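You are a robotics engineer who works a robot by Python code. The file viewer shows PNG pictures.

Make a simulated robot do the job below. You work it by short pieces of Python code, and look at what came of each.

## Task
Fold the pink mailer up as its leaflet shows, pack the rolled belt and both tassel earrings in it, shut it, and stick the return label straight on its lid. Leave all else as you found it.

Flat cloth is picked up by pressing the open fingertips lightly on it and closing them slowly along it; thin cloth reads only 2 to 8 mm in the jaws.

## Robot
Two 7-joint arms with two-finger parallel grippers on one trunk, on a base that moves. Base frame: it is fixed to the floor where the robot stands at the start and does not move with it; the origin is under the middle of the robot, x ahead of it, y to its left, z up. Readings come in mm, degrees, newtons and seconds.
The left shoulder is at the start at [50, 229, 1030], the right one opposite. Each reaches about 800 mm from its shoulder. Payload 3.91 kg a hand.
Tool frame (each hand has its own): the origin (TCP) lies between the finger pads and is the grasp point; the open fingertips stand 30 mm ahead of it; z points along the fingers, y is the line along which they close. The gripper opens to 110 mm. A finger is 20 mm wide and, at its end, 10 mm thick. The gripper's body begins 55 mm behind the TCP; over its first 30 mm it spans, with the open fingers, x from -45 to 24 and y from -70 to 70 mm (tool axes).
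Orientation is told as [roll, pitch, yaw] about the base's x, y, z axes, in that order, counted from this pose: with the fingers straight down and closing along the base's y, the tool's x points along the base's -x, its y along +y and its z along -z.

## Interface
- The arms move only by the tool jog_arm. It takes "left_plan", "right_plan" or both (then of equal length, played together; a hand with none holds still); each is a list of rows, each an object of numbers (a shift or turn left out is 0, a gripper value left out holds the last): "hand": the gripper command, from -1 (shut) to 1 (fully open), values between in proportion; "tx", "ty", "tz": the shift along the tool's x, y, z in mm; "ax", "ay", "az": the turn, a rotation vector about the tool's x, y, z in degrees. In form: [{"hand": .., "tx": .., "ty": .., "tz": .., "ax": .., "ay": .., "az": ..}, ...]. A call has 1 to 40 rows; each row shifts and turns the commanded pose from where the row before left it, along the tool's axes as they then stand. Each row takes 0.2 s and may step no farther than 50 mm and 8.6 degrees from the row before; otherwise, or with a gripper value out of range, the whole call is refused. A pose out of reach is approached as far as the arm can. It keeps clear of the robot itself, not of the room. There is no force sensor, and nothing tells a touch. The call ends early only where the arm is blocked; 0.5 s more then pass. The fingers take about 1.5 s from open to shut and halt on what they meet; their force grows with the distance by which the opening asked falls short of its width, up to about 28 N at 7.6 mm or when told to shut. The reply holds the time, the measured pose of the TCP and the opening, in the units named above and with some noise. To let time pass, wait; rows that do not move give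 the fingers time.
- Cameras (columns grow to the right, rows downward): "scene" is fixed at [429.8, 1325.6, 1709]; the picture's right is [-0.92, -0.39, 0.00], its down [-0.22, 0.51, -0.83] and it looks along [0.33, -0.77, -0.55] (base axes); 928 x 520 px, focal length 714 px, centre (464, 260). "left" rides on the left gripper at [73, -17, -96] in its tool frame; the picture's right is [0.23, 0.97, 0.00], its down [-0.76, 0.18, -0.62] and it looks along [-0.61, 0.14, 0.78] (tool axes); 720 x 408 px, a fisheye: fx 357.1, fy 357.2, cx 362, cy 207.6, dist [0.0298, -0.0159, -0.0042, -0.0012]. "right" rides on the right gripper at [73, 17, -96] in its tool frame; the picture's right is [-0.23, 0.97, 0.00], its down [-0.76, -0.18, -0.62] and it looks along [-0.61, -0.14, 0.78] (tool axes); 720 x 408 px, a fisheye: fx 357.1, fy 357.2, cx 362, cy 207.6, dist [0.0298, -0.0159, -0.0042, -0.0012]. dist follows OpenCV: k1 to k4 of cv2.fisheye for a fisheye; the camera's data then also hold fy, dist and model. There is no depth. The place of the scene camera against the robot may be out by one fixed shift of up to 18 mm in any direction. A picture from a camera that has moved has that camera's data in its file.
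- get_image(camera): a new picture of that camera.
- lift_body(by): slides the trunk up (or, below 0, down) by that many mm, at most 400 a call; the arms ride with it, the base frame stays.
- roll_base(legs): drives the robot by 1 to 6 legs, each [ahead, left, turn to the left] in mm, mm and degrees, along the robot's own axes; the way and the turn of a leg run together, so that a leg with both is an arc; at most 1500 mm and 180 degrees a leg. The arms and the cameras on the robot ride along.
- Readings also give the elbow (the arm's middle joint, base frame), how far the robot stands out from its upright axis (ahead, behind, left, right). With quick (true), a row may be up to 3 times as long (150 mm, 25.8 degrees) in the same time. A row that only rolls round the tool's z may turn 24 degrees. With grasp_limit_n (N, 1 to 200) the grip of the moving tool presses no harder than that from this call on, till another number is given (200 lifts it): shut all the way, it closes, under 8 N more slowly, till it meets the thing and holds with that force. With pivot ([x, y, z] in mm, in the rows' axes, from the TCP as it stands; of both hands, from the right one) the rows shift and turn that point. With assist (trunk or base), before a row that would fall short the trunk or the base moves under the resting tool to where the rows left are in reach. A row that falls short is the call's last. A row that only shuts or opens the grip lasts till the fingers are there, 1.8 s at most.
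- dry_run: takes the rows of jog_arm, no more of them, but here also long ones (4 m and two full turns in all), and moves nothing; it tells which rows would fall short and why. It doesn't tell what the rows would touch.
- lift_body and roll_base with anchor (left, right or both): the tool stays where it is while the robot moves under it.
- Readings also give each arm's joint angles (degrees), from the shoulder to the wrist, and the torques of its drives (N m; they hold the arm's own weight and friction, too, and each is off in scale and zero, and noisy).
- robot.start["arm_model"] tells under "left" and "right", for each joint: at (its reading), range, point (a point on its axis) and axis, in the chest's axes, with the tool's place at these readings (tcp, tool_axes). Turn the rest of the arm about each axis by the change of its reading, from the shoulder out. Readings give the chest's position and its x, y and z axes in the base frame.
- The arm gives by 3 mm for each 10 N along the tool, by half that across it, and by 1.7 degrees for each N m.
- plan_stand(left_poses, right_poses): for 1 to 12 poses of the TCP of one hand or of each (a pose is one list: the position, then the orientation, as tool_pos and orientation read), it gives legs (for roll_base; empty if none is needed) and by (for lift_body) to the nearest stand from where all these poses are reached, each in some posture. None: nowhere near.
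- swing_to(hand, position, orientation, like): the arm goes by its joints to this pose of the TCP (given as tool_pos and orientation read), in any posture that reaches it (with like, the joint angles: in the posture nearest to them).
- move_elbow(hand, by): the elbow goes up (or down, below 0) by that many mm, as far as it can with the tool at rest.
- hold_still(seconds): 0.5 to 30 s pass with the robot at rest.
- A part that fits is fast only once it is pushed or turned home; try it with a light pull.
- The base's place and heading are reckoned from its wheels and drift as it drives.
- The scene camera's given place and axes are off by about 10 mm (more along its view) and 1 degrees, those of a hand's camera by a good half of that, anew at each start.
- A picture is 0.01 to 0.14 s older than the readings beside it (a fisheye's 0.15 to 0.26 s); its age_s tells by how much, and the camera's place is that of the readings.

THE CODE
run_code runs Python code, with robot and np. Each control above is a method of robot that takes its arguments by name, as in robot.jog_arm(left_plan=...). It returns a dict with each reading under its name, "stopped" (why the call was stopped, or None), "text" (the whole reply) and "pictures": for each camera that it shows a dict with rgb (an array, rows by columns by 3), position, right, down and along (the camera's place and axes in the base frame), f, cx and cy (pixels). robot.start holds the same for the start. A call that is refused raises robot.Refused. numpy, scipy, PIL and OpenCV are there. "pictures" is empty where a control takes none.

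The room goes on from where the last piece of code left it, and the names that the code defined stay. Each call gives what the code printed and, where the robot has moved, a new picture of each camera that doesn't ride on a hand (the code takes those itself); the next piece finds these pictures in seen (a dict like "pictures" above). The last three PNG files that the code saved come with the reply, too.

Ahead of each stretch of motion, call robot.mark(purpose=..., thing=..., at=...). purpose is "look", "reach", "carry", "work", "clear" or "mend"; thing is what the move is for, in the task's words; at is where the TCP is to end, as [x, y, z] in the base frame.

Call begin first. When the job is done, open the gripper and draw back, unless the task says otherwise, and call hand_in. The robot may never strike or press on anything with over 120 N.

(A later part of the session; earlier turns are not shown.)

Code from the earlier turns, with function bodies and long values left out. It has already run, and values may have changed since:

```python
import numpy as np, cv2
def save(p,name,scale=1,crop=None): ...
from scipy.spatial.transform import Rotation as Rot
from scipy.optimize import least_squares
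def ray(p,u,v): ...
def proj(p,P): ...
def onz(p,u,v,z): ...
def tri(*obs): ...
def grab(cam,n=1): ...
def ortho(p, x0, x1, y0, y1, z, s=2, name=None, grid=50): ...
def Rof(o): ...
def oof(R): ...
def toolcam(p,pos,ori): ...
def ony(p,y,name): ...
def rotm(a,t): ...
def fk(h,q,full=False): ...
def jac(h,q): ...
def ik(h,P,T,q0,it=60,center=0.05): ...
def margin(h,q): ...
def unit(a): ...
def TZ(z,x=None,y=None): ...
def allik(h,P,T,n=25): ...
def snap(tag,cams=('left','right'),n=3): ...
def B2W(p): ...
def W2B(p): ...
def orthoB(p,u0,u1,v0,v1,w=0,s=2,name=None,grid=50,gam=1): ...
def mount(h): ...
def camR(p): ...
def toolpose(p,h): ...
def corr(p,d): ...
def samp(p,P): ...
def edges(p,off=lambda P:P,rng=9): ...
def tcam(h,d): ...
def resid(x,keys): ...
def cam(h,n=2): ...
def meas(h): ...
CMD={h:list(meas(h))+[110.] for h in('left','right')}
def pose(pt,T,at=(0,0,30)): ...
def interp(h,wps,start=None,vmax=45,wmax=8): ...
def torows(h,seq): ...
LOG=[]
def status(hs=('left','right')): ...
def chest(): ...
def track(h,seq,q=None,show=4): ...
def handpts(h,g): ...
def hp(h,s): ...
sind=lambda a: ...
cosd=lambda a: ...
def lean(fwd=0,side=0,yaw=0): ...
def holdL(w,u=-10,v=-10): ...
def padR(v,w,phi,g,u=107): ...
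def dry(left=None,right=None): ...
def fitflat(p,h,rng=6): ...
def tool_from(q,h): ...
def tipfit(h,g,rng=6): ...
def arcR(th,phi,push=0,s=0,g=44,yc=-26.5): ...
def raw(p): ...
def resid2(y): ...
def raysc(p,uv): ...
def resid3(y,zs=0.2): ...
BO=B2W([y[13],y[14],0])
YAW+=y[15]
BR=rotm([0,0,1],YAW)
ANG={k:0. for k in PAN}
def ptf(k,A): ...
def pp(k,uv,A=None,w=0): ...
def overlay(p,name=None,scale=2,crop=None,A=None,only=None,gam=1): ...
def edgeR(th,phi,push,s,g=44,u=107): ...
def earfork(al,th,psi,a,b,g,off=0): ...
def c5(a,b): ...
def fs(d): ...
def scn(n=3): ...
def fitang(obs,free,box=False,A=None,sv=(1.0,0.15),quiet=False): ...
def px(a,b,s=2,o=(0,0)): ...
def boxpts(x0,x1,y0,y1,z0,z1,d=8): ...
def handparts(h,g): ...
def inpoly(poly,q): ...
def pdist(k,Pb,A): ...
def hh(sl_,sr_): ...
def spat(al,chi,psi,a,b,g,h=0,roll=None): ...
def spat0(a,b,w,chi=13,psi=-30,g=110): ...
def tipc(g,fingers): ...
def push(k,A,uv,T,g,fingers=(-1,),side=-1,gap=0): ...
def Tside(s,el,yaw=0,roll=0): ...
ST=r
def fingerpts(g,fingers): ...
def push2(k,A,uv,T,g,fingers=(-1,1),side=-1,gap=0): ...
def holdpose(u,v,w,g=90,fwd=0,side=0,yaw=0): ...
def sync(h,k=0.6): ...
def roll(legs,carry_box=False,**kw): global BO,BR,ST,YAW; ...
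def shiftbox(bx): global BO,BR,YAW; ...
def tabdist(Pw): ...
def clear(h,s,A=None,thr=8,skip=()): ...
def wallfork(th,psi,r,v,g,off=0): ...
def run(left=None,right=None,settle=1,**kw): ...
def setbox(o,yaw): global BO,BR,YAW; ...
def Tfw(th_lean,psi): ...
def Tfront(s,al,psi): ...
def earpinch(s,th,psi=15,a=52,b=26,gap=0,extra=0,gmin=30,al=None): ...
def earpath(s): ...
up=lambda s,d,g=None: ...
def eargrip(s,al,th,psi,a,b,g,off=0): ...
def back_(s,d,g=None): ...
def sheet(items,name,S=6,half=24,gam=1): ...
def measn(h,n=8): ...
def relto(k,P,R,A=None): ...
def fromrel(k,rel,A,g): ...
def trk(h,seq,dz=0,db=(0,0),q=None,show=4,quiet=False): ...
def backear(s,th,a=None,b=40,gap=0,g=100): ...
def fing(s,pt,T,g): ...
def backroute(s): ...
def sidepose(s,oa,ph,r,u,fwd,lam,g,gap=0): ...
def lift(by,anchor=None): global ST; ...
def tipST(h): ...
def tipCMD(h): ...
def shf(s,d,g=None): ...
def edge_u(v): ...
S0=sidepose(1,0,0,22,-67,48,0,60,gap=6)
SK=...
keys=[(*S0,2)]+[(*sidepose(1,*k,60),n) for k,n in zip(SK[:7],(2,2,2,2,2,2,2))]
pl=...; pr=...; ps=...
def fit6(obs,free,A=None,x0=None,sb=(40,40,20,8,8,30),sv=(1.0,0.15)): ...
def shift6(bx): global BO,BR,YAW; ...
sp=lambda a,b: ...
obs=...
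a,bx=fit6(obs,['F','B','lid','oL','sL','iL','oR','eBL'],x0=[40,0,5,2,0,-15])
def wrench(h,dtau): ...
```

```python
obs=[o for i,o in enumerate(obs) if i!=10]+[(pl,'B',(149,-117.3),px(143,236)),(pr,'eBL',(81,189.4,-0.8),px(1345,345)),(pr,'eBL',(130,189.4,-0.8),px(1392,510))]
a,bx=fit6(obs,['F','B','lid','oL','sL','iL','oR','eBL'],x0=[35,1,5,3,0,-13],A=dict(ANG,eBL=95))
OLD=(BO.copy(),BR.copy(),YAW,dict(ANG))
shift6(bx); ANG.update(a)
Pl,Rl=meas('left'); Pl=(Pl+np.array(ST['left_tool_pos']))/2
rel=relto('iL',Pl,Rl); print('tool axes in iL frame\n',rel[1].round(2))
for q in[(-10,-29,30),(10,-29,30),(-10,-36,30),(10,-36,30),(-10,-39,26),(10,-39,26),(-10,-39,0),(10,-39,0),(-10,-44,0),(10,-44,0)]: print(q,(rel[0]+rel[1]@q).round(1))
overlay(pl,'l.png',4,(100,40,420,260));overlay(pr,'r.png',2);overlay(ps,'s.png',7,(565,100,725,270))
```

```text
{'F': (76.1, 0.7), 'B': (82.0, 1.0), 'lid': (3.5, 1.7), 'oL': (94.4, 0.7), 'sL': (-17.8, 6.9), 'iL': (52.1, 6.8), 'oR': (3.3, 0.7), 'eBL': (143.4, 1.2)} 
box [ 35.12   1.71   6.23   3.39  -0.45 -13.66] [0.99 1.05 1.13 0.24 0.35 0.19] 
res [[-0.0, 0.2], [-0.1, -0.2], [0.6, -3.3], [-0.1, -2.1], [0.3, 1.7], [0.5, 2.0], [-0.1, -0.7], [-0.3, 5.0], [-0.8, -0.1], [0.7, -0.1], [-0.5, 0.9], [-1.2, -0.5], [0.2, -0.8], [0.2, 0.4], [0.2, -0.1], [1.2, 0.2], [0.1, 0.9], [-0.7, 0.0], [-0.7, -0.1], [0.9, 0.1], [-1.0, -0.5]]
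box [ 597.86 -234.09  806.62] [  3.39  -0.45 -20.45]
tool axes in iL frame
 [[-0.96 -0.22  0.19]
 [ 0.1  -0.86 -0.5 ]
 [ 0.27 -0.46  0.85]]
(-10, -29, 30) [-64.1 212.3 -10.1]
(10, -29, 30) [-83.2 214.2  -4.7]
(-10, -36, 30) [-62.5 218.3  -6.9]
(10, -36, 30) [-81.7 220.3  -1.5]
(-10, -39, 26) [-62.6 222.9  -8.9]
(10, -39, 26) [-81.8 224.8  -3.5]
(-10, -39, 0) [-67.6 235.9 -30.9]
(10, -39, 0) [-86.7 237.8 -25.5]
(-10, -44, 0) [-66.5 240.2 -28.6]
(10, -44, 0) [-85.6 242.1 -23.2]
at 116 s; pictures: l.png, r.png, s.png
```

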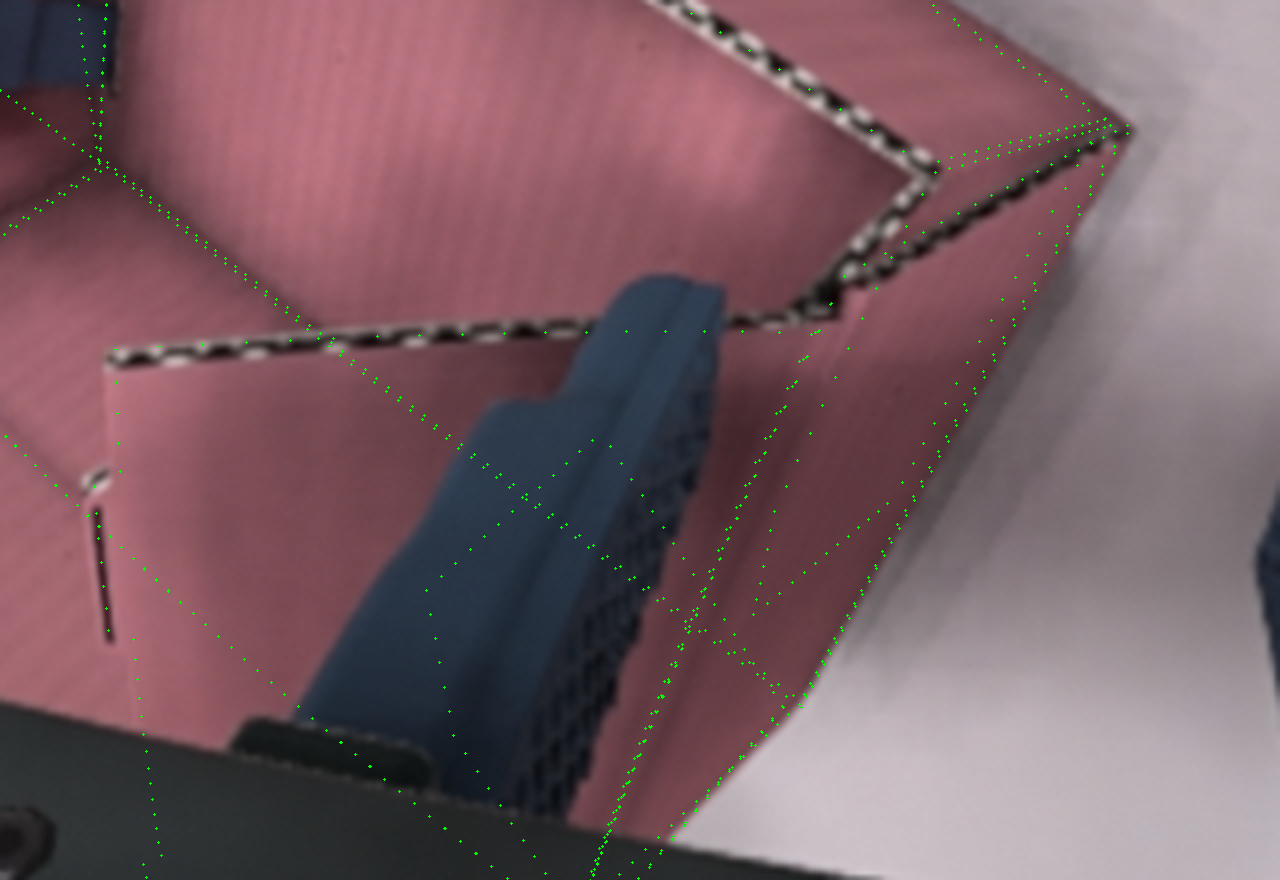

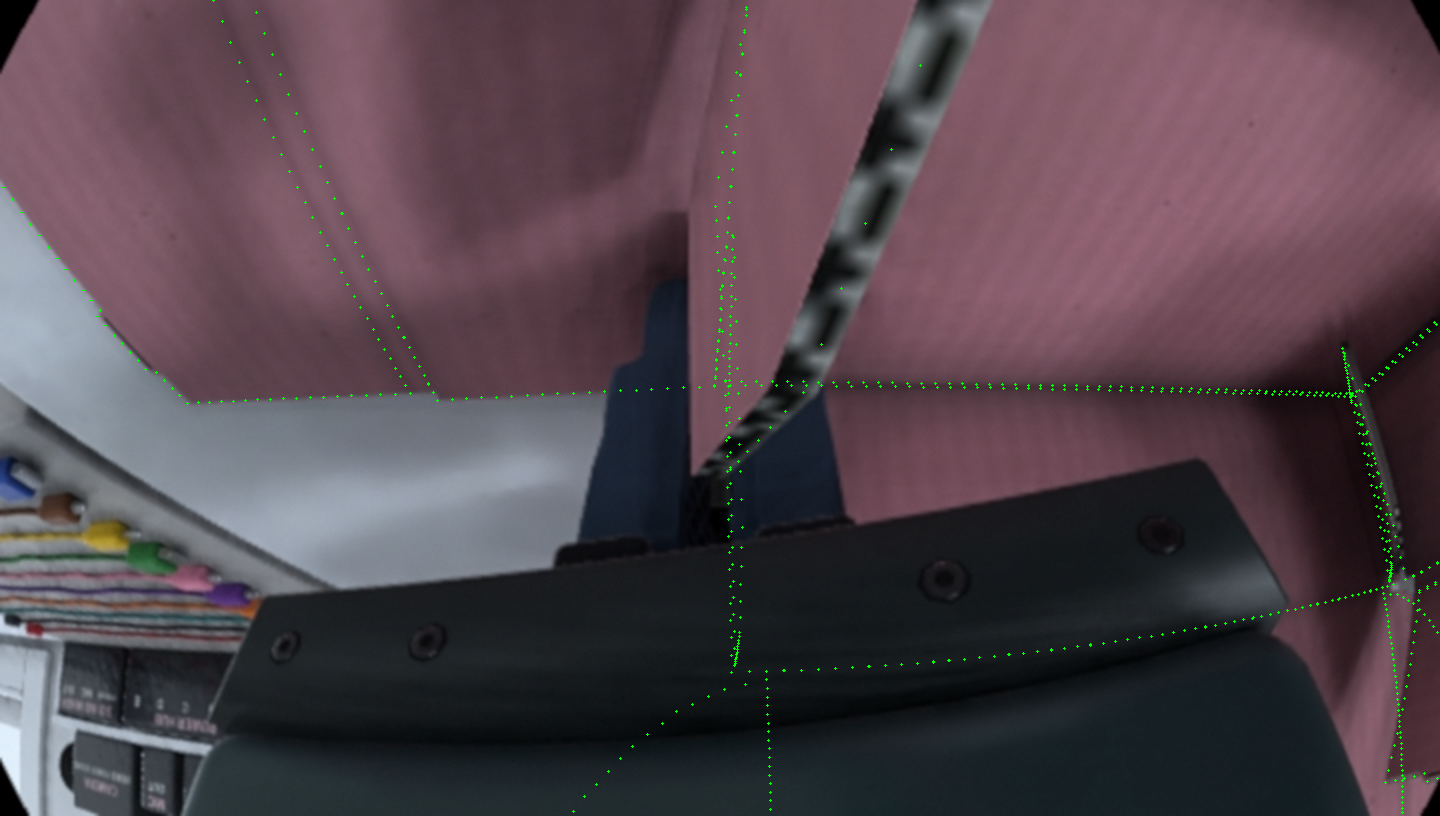

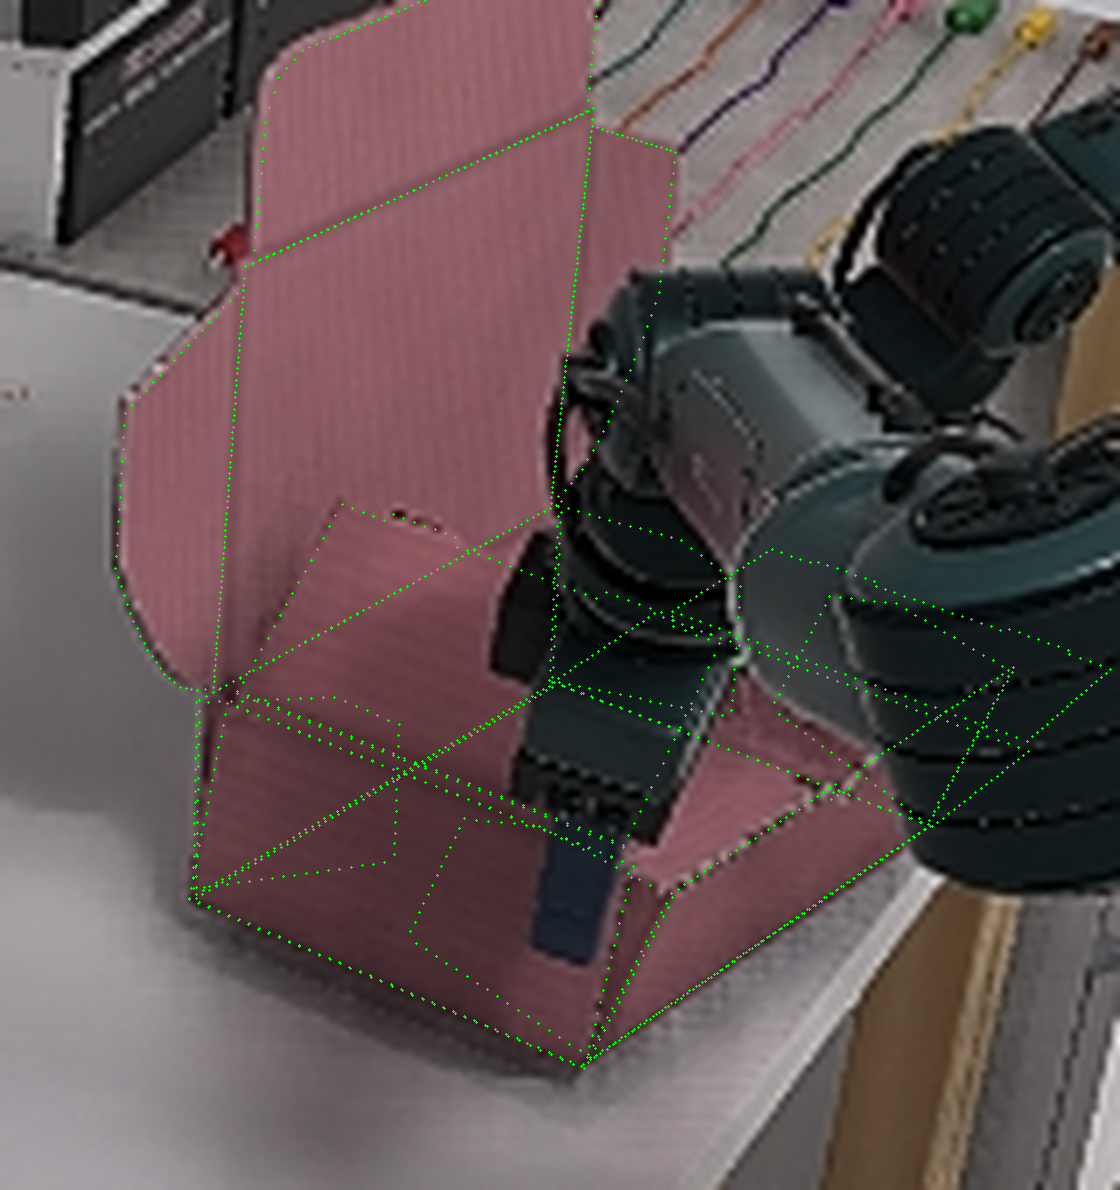

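```python
import ast
def parse(t):
    D={}
    for l in t.split('\n'):
        k,_,v=l.partition(': ')
        try: D[k]=ast.literal_eval(v)
        except Exception: pass
    return D
def gfeat(h,q):
    P,T,pts,axs=fk(h,np.array(q),True); U=np.array([0,0,9.81]); sg=1 if h=='left' else -1; X=np.zeros((7,8))
    S,E,W=pts[1],pts[3],pts[5]
    def mass(col,r,upto):
        for j in range(upto): X[j,col]+=axs[j]@np.cross((r-pts[j])/1000,U)
    def mom(col,d,upto):
        for j in range(upto): X[j,col]+=axs[j]@np.cross(d,U)*0.1
    mom(0,unit(E-S),3); mass(1,(E+W)/2,4); mass(2,W,5); mom(3,T[:,2],7); mom(4,T[:,0],7); mom(5,T[:,1]*sg,7); mom(6,np.cross(axs[3],unit(E-S))*sg,3); mass(7,S,1)
    return X
def gfit():
    global GP,GZ,GS
    S=[]
    for i,t in enumerate(LOG):
        D=parse(t)
        for h in('left','right'):
            if h+'_joint angles' in D: S.append((h,i,gfeat(h,D[h+'_joint angles']),np.array(D[h+'_joint torques'])))
    sg=np.array([.5,.5,.4,.35,.12,.15,.08])
    def f(z):
        r=[]
        for h,i,X,y in S:
            k=0 if h=='left' else 7; r.append((X@z[:8]*(1+z[22+k:29+k])+z[8+k:15+k]-y)/sg)
        return np.r_[np.concatenate(r),z[8:22]/np.r_[sg,sg]*1.5,z[22:]/0.04,z[:8]/5]
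    s=least_squares(f,np.r_[np.ones(4),np.zeros(32)],loss='cauchy'); z=s.x
    GP=z[:8]; GZ={'left':z[8:15],'right':z[15:22]}; GS={'left':z[22:29],'right':z[29:36]}
    return S
def force(h,D=None,full=False):
    "force that the hand exerts on the world at its fingertips, in level box axes"
    D=D or ST; q=D[h+'_joint angles']; dt=(np.array(D[h+'_joint torques'])-GZ[h])/(1+GS[h])-gfeat(h,q)@GP
    J,p,t,_=jac(h,np.array(q)); J=J.copy(); J[:3]=(J[:3]+np.cross(J[3:].T,t[:,2]*30).T)/1000; sg=np.array([.5,.5,.4,.35,.12,.15,.08]); C=np.array(D['chest axes']).T
    A=np.vstack([J.T/sg[:,None],np.c_[np.zeros((3,3)),np.eye(3)/0.5]]); w=np.linalg.lstsq(A,np.r_[dt/sg,0,0,0],rcond=None)[0]; M=rotm([0,0,1],-YAW)@C
    return (M@w[:3]).round(1),(M@w[3:]).round(2)
S=gfit(); print(GP.round(2))
for i,t in enumerate(LOG):
    D=parse(t)
    if i>8: print(i,D['time_s'],'L',*force('left',D),'R',*force('right',D))
```

```text
[ 1.39  3.06  0.34  0.84  0.17 -0.1  -0.36 -0.  ]
9 43.3 L [  2.2  -1.7 -15.4] [ 0.05 -0.08 -0.04] R [-2.2 -0.3  1.6] [-0.17 -0.14 -0.1 ]
10 45.6 L [  1.6  -0.4 -14.5] [-0.22 -0.19 -0.12] R [-5.9 -1.7  0.7] [-0.31 -0.21 -0.45]
11 47.4 L [  3.   -2.  -15.2] [ 0.12 -0.05  0.13] R [-1.1 -0.7  1.4] [-0.11 -0.05  0.15]
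12 49.9 L [  1.9  -1.3 -14.9] [-0.03 -0.17  0.04] R [ 0.3 -0.8  0.7] [0.03 0.03 0.12]
13 53.7 L [ 0.2 -0.5 -7.5] [-0.13 -0.35  0.03] R [ 0.  -0.6  0.3] [-0.06 -0.07 -0.09]
14 59.2 L [-3.5 -1.   1.1] [-0.   -0.38 -0.04] R [ 0.7  1.1 -2. ] [ 0.42 -0.29  0.03]
15 61.6 L [-1.7 -0.8  0.2] [ 0.05 -0.17 -0.07] R [-1.  -1.3 -0. ] [ 0.2  -0.1  -0.19]
16 63.8 L [-0.9 -0.2  0.1] [ 0.17 -0.12 -0.01] R [-2.2 -4.7 -1. ] [ 0.12  0.04 -0.16]
17 67.1 L [-0.5  1.2  5.4] [-0.1  -0.03  0.02] R [ 0.4 -1.5 -0.7] [ 0.14  0.25 -0.11]
18 70.4 L [ -4.3   1.4 -13.5] [-0.24 -0.39 -0.08] R [ 13.8   4.8 -22.1] [ 0.3  -0.73  0.21]
19 73.5 L [ -0.7   0.8 -16.1] [-0.16 -0.28 -0.13] R [ 0.2 -1.   1.1] [ 0.07 -0.06 -0.01]
20 75.1 L [ -0.4   0.3 -16.3] [ 0.05 -0.22 -0.07] R [0.8 0.7 0. ] [-0.23  0.05  0.02]
21 79.3 L [ -0.4  -1.3 -16. ] [ 0.17 -0.13 -0.04] R [-1.2 -2.6  2.5] [ 0.23 -0.21 -0.03]
22 81.7 L [ -0.8  -0.3 -17.1] [-0.21 -0.29 -0.07] R [-1.3 -1.1  0.6] [-0.   -0.45 -0.1 ]
23 86.0 L [-2.   2.1  2. ] [-0.19 -0.3   0.04] R [ 2.3 -2.2 -1.2] [-0.23  0.11  0.11]
24 89.1 L [-1.1 -0.7  2.2] [ 0.22 -0.15  0.09] R [  1.4   6.5 -15.3] [-0.2  -1.12 -0.5 ]
25 92.8 L [ 0.  -0.7  5.5] [ 0.13  0.27 -0.01] R [ -0.2   4.9 -15.7] [-0.25 -1.13 -0.53]
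26 96.5 L [-0.3 -0.1  3.3] [ 0.16  0.06 -0.01] R [ -1.1   4.  -15.1] [-0.12 -1.23 -0.46]
27 102.1 L [ 1.2 -1.2  1.1] [0.17 0.09 0.15] R [  2.6   6.1 -17.4] [-0.3  -0.72 -0.37]
28 104.9 L [-1.7  0.7  4.2] [-0.18 -0.17  0.06] R [  1.9   4.2 -16.5] [-0.2  -0.88 -0.21]
29 108.9 L [-1.3  1.8  6.6] [-0.02 -0.06  0.11] R [  2.2   4.  -16.9] [-0.07 -0.75 -0.09]
30 111.8 L [-1.   1.4  3.3] [-0.11  0.32 -0.14] R [  0.8   3.7 -15.5] [-0.16 -0.94 -0.18]
31 115.7 L [ 6.1 -5.1  5.7] [ 0.26  0.6  -0.05] R [ -7.3   6.5 -15. ] [-0.2  -0.93  0.69]
at 116 s; pictures: none, as the robot has not moved
```

```python
corner=B2W([76.3,-117.3,0]); yw=-20.2
setbox(np.r_[(corner-rotm([0,0,1],yw)@[76.3,-117.3,0])[:2],800.4],yw)
ANG.update(F=79,B=84,lid=0,oR=0,eBL=88,eFL=87,eBR=74,oL=90,sL=15,iL=15)
c=CMD['left']; f0=W2B(c[0]+c[1]@[0,-34,30]); print(f0, W2B(Pl+Rl@[0,-34,30]))
u0=f0[0]
def arcpt(ang,rad,u): return (u,120.1+rad*cosd(ang),-0.8+rad*sind(ang))
keys=[(*fing(1,arcpt(88,101,u0+1),lean(7,-22,10),60),3)]+[(*fing(1,arcpt(an,ra,u0+du),lean(7,-la,yw_),60),2) for an,ra,du,la,yw_ in((74,102,2,27,6),(60,103,2,33,3),(47,105,2,39,0),(36,108,3,43,0))]
a=interp('left',keys)
for s in a: print(W2B(s[0]+s[1]@[0,-34,30]).round(),clear('left',s,dict(oL=45,sL=3,iL=3),thr=12,skip=('iL','sL','oL')))
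print(clear('left',a[-1],dict(oL=45,sL=3,iL=3),thr=20))
if dry(left=a):
    robot.mark(purpose='mend',thing='pink mailer: left side wall',at=[float(x) for x in a[-1][0]])
    run(left=a,settle=2); ANG.update(oL=45,sL=3,iL=3,eBL=81,eFL=83); status(['right']); print(force('left'),force('right'))
    pl=cam('left');pr=cam('right'); overlay(pl,'l.png',2); overlay(pr,'r.png',2); ps=scn(); overlay(ps,'s.png',6,(565,90,745,290))
```

```text
[-69.6   99.36 105.1 ] [-72.44 102.81 106.91]
[-69. 107. 103.] 
[-69. 116. 102.] 
[-69. 124. 100.] 
[-68. 136.  99.] 
[-68. 148.  97.] 
[-68. 160.  93.] 
[-68. 172.  88.] 
[-68. 182.  82.] 
[-68. 192.  76.] 
[-67. 200.  69.] 
[-67. 207.  63.] 
f-/iL 10, f+/table 13
every row is in reach
TEXT: ["left joints allow a turn about the tool's z of: [160.0, -200.0]"]
t 118.5
left tip [-66.08 231.54  39.79] dev [ 0.37 -0.82  0.29] rot [ 0.05 -0.38  0.  ] open 59.4 q [ 49.  55. -77.  76. 122. -56. -11.] tq [8.96, 6.14, 5.82, 2.46, 0.65, -0.05, 0.1]
right tip [  36.03 -115.83    5.08] dev [ 5.   -1.39  6.24] rot [ 0.34 -0.87 -1.18] open 2.9 q [ 49.  33. -83.  92.  33. -64.  63.] tq [3.57, -0.27, -0.43, 1.52, 1.15, -0.08, -0.53]
(array([-1.2,  0.4,  3.8]), array([ 0.47, -0.16,  0.17])) (array([ -2.1,   1.7, -15. ]), array([-0.35, -0.3 ,  0.4 ]))
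at 118 s; pictures: scene, l.png, r.png, s.png
```

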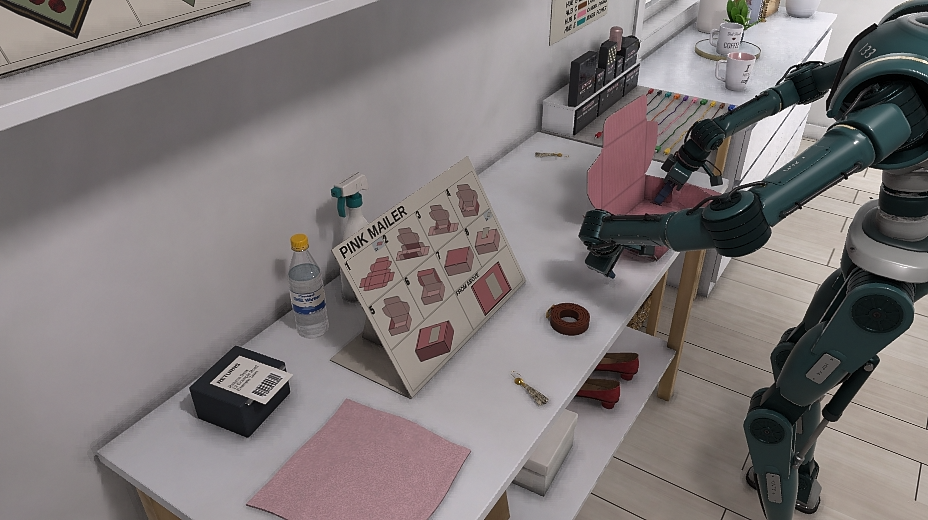

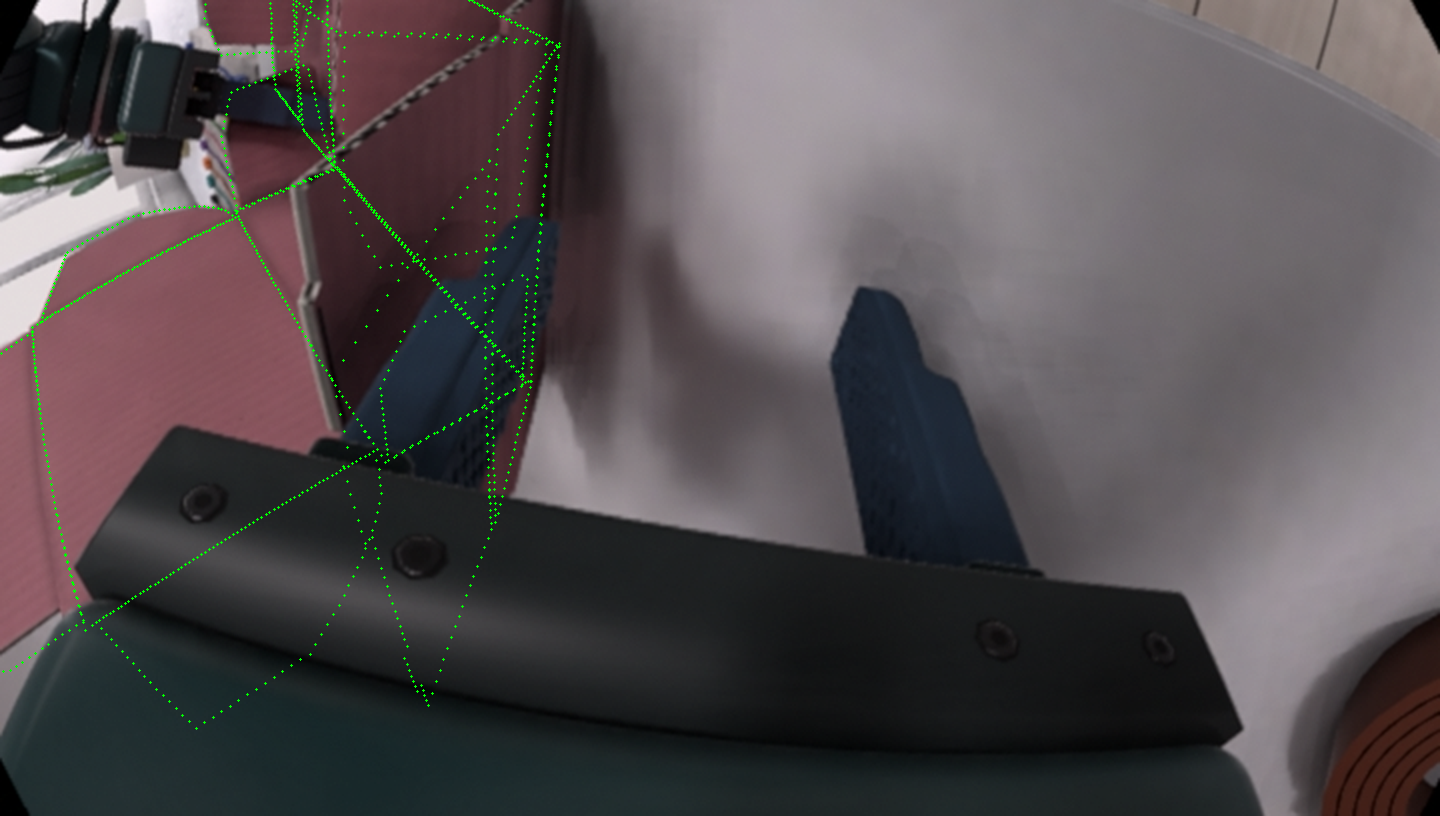

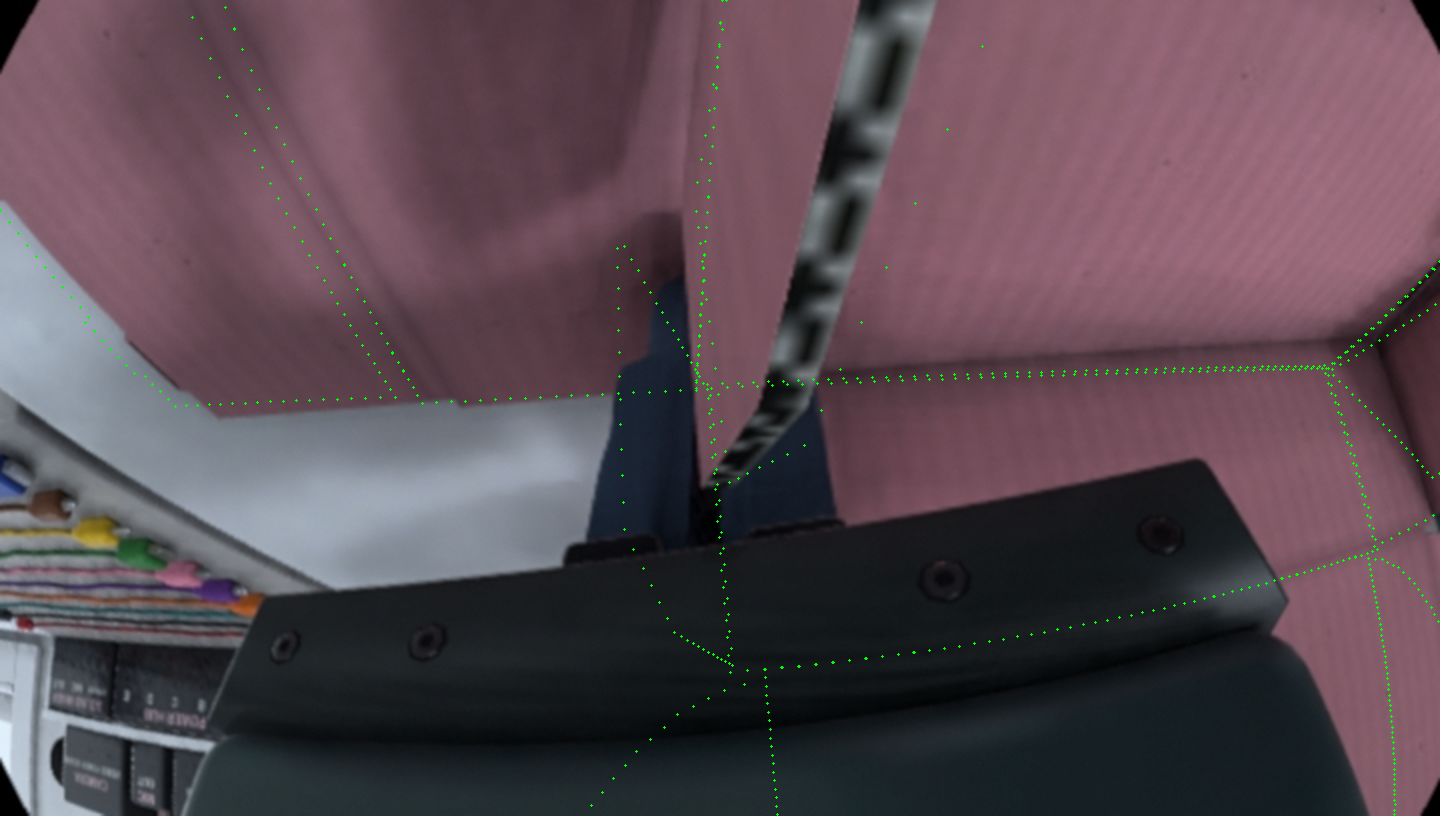

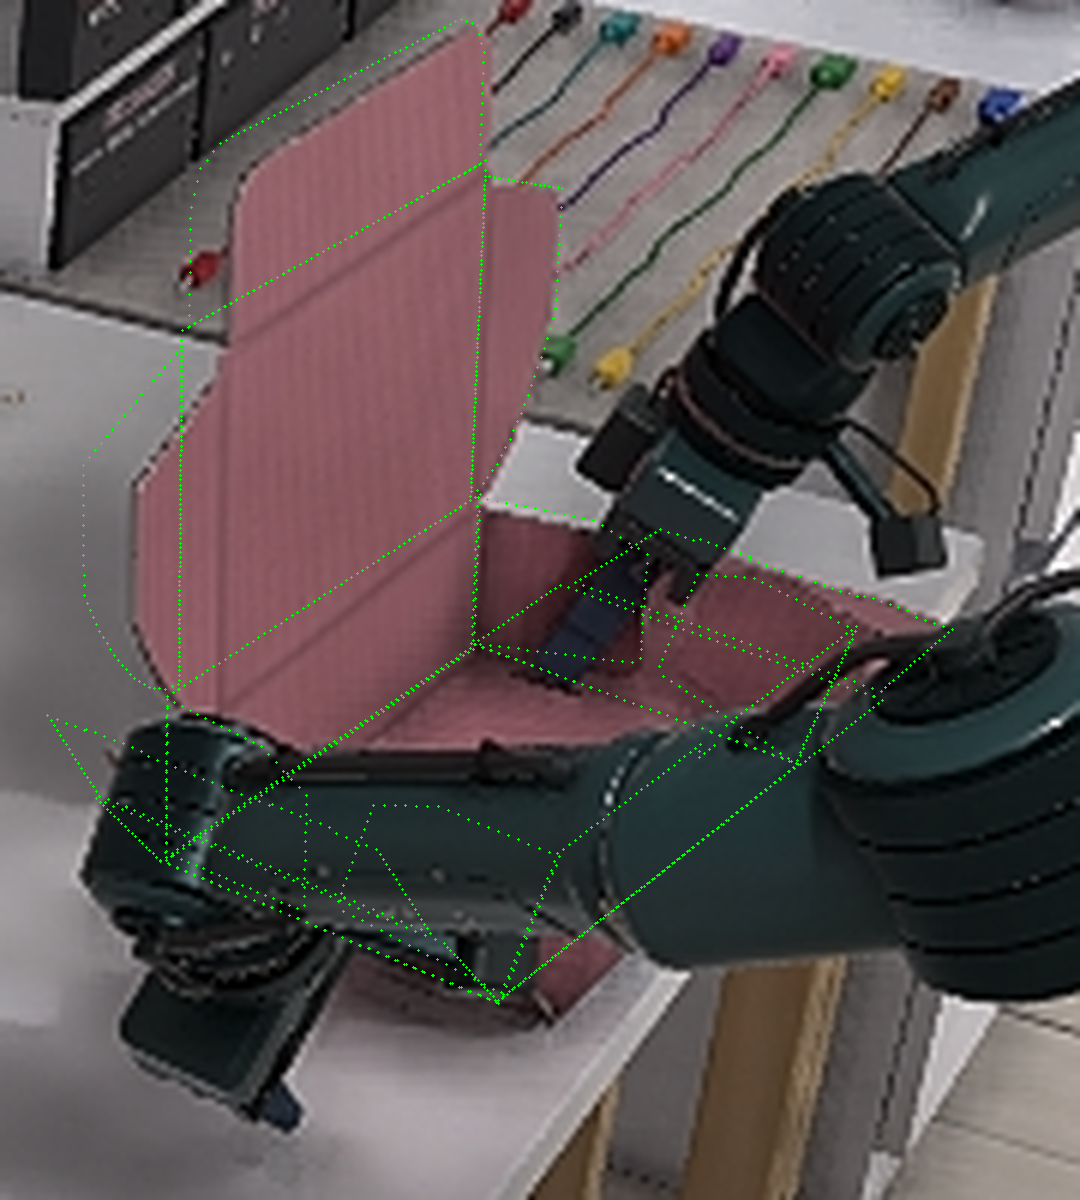

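```python
sp=lambda a,b:px(a,b,6,(565,90))
obs=[(pl,'iL',(-70.5,271.2,-0.8),px(297,180)),(pl,'iL',(-52,274,-0.8),px(306,298)),(pl,'B',(149,-117.3),px(237,212)),(pl,'lid',(298.4,-107),px(33,325)),(pl,'oL',(77,120.1,-1.5),px(545,372)),
(pr,'iR',(70.5,-271.2),px(218,417)),(pr,'oR',(77,-193.2),px(460,406)),(pr,'base',(75.5,116.5),px(1380,338)),(pr,'eFR',(-143,-166,-0.8),px(785,402)),(pr,'eFR',(-130,-189.4,-0.8),px(722,480)),
(ps,'fL',(267,173.3),sp(133,483)),(ps,'fL',(214,173.3),sp(133,620)),(ps,'lid',(298.4,107),sp(228,345)),(ps,'lid',(298.4,-107),sp(487,188)),(ps,'oL',(-77,120.1,-1.5),sp(550,1022))]
sheet([(o[0],o[3]) for o in obs],'sh.png',gam=0.7)
a,bx=fit6(obs,['F','B','lid','oL','iL','eFR'],x0=[-9,8,0,0,0,4],sb=(40,40,1,0.5,0.5,30))
save(pl,'l.png',2)
```

```text
{'F': (75.6, 0.4), 'B': (84.8, 1.6), 'lid': (0.2, 2.2), 'oL': (31.8, 2.2), 'iL': (33.0, 5.0), 'eFR': (81.7, 0.4)} 
box [-12.57   4.04   0.5    0.5   -0.43   4.62] [1.25 1.07 0.8  0.21 0.21 0.18] 
res [[1.0, -0.2], [-1.3, 0.2], [0.6, -0.1], [-2.8, 1.1], [0.1, -2.6], [-0.5, -0.2], [1.2, -0.5], [-1.1, 0.5], [-0.1, 0.0], [0.1, 0.1], [0.6, 1.0], [-0.0, 0.1], [0.1, 0.5], [-0.0, -2.7], [-0.3, -0.2]]
at 118 s; pictures: sh.png, l.png
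```

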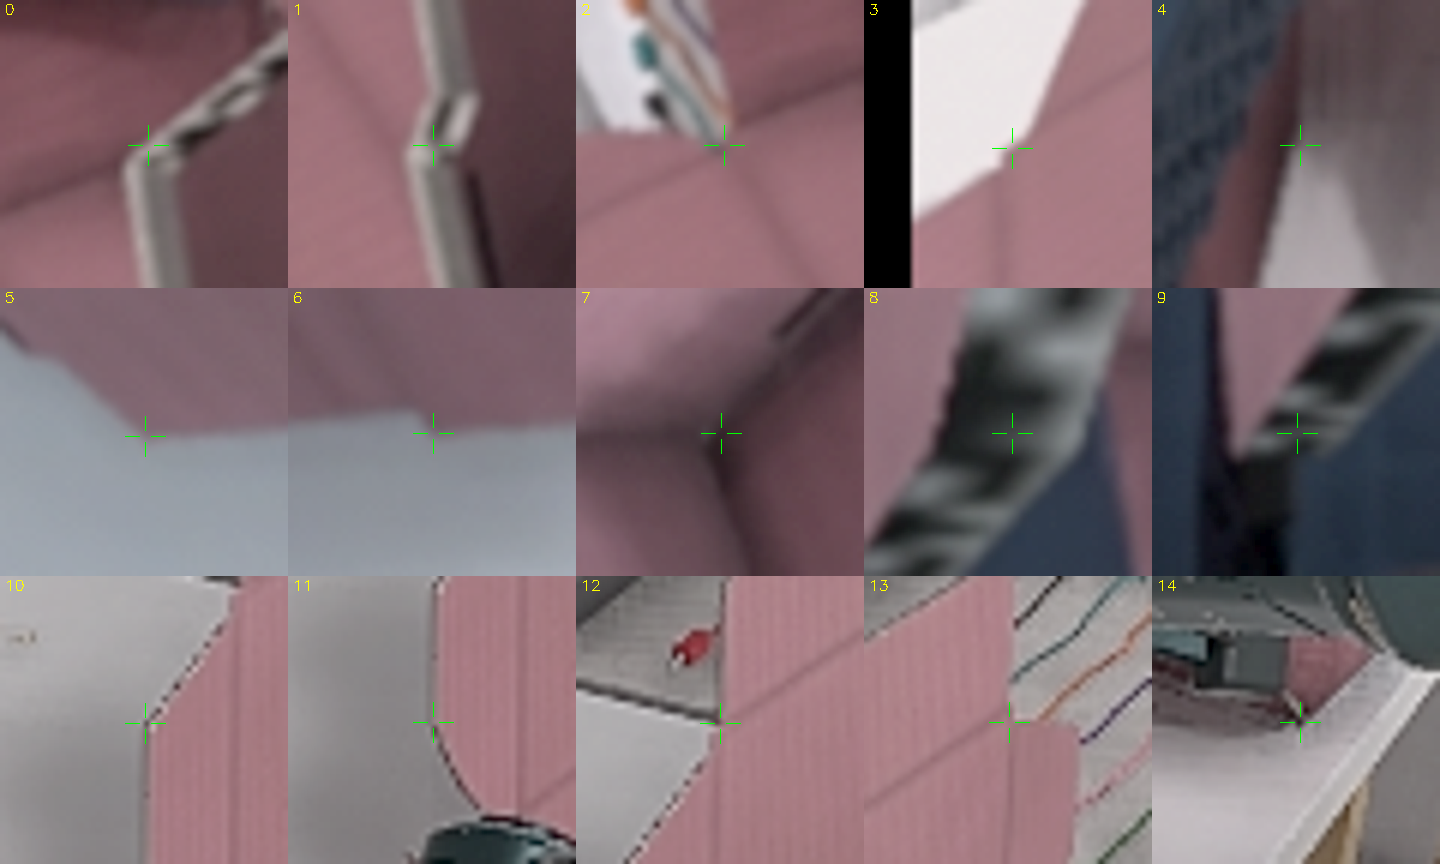

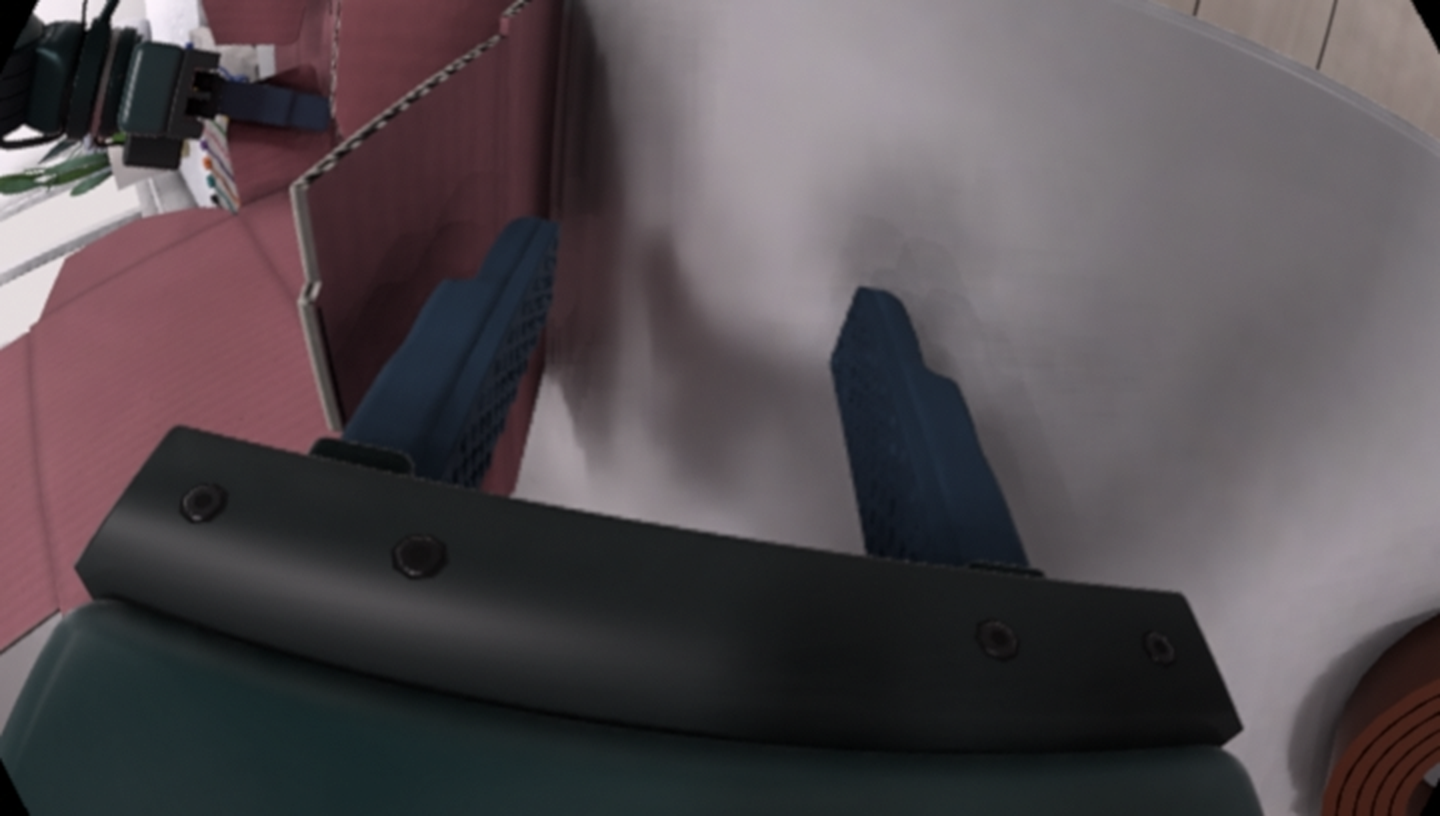

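```python
save(pl,'l2.png',8,(220,0,310,60))
obs2=[o for i,o in enumerate(obs) if i not in(3,13)]+[(pl,'oL',(-77,193.2,-0.8),px(505,16)),(pl,'sL',(-73,193.2,-0.8),px(503,35))]
a,bx=fit6(obs2,['F','B','lid','oL','sL','iL','eFR'],x0=[-12,4,0,0,0,4.6],sb=(40,40,0.5,0.2,0.2,30))
shiftbox([bx[0],bx[1],bx[5]]); ANG.update(a); ANG['eBR']=79
overlay(pl,'l.png',2,gam=0.7); overlay(pr,'r.png',2)
```

```text
{'F': (75.6, 0.4), 'B': (84.4, 1.5), 'lid': (0.3, 2.6), 'oL': (44.2, 0.8), 'sL': (-57.1, 12.1), 'iL': (70.4, 13.1), 'eFR': (81.7, 0.4)} 
box [-13.7    3.78   0.19   0.26  -0.33   4.75] [0.98 1.04 0.49 0.17 0.21 0.18] 
res [[0.4, -1.5], [-0.5, 1.3], [-0.2, 0.1], [0.3, -4.2], [-0.6, 0.1], [1.1, -0.5], [-1.0, -0.3], [-0.0, 0.1], [0.0, 0.1], [0.3, 0.9], [-0.1, -0.1], [-0.4, 0.2], [0.3, -0.6], [-0.3, 0.7], [0.3, -0.0]]
box [ 585.84 -225.77  800.4 ] -15.45
at 118 s; pictures: l2.png, l.png, r.png
```

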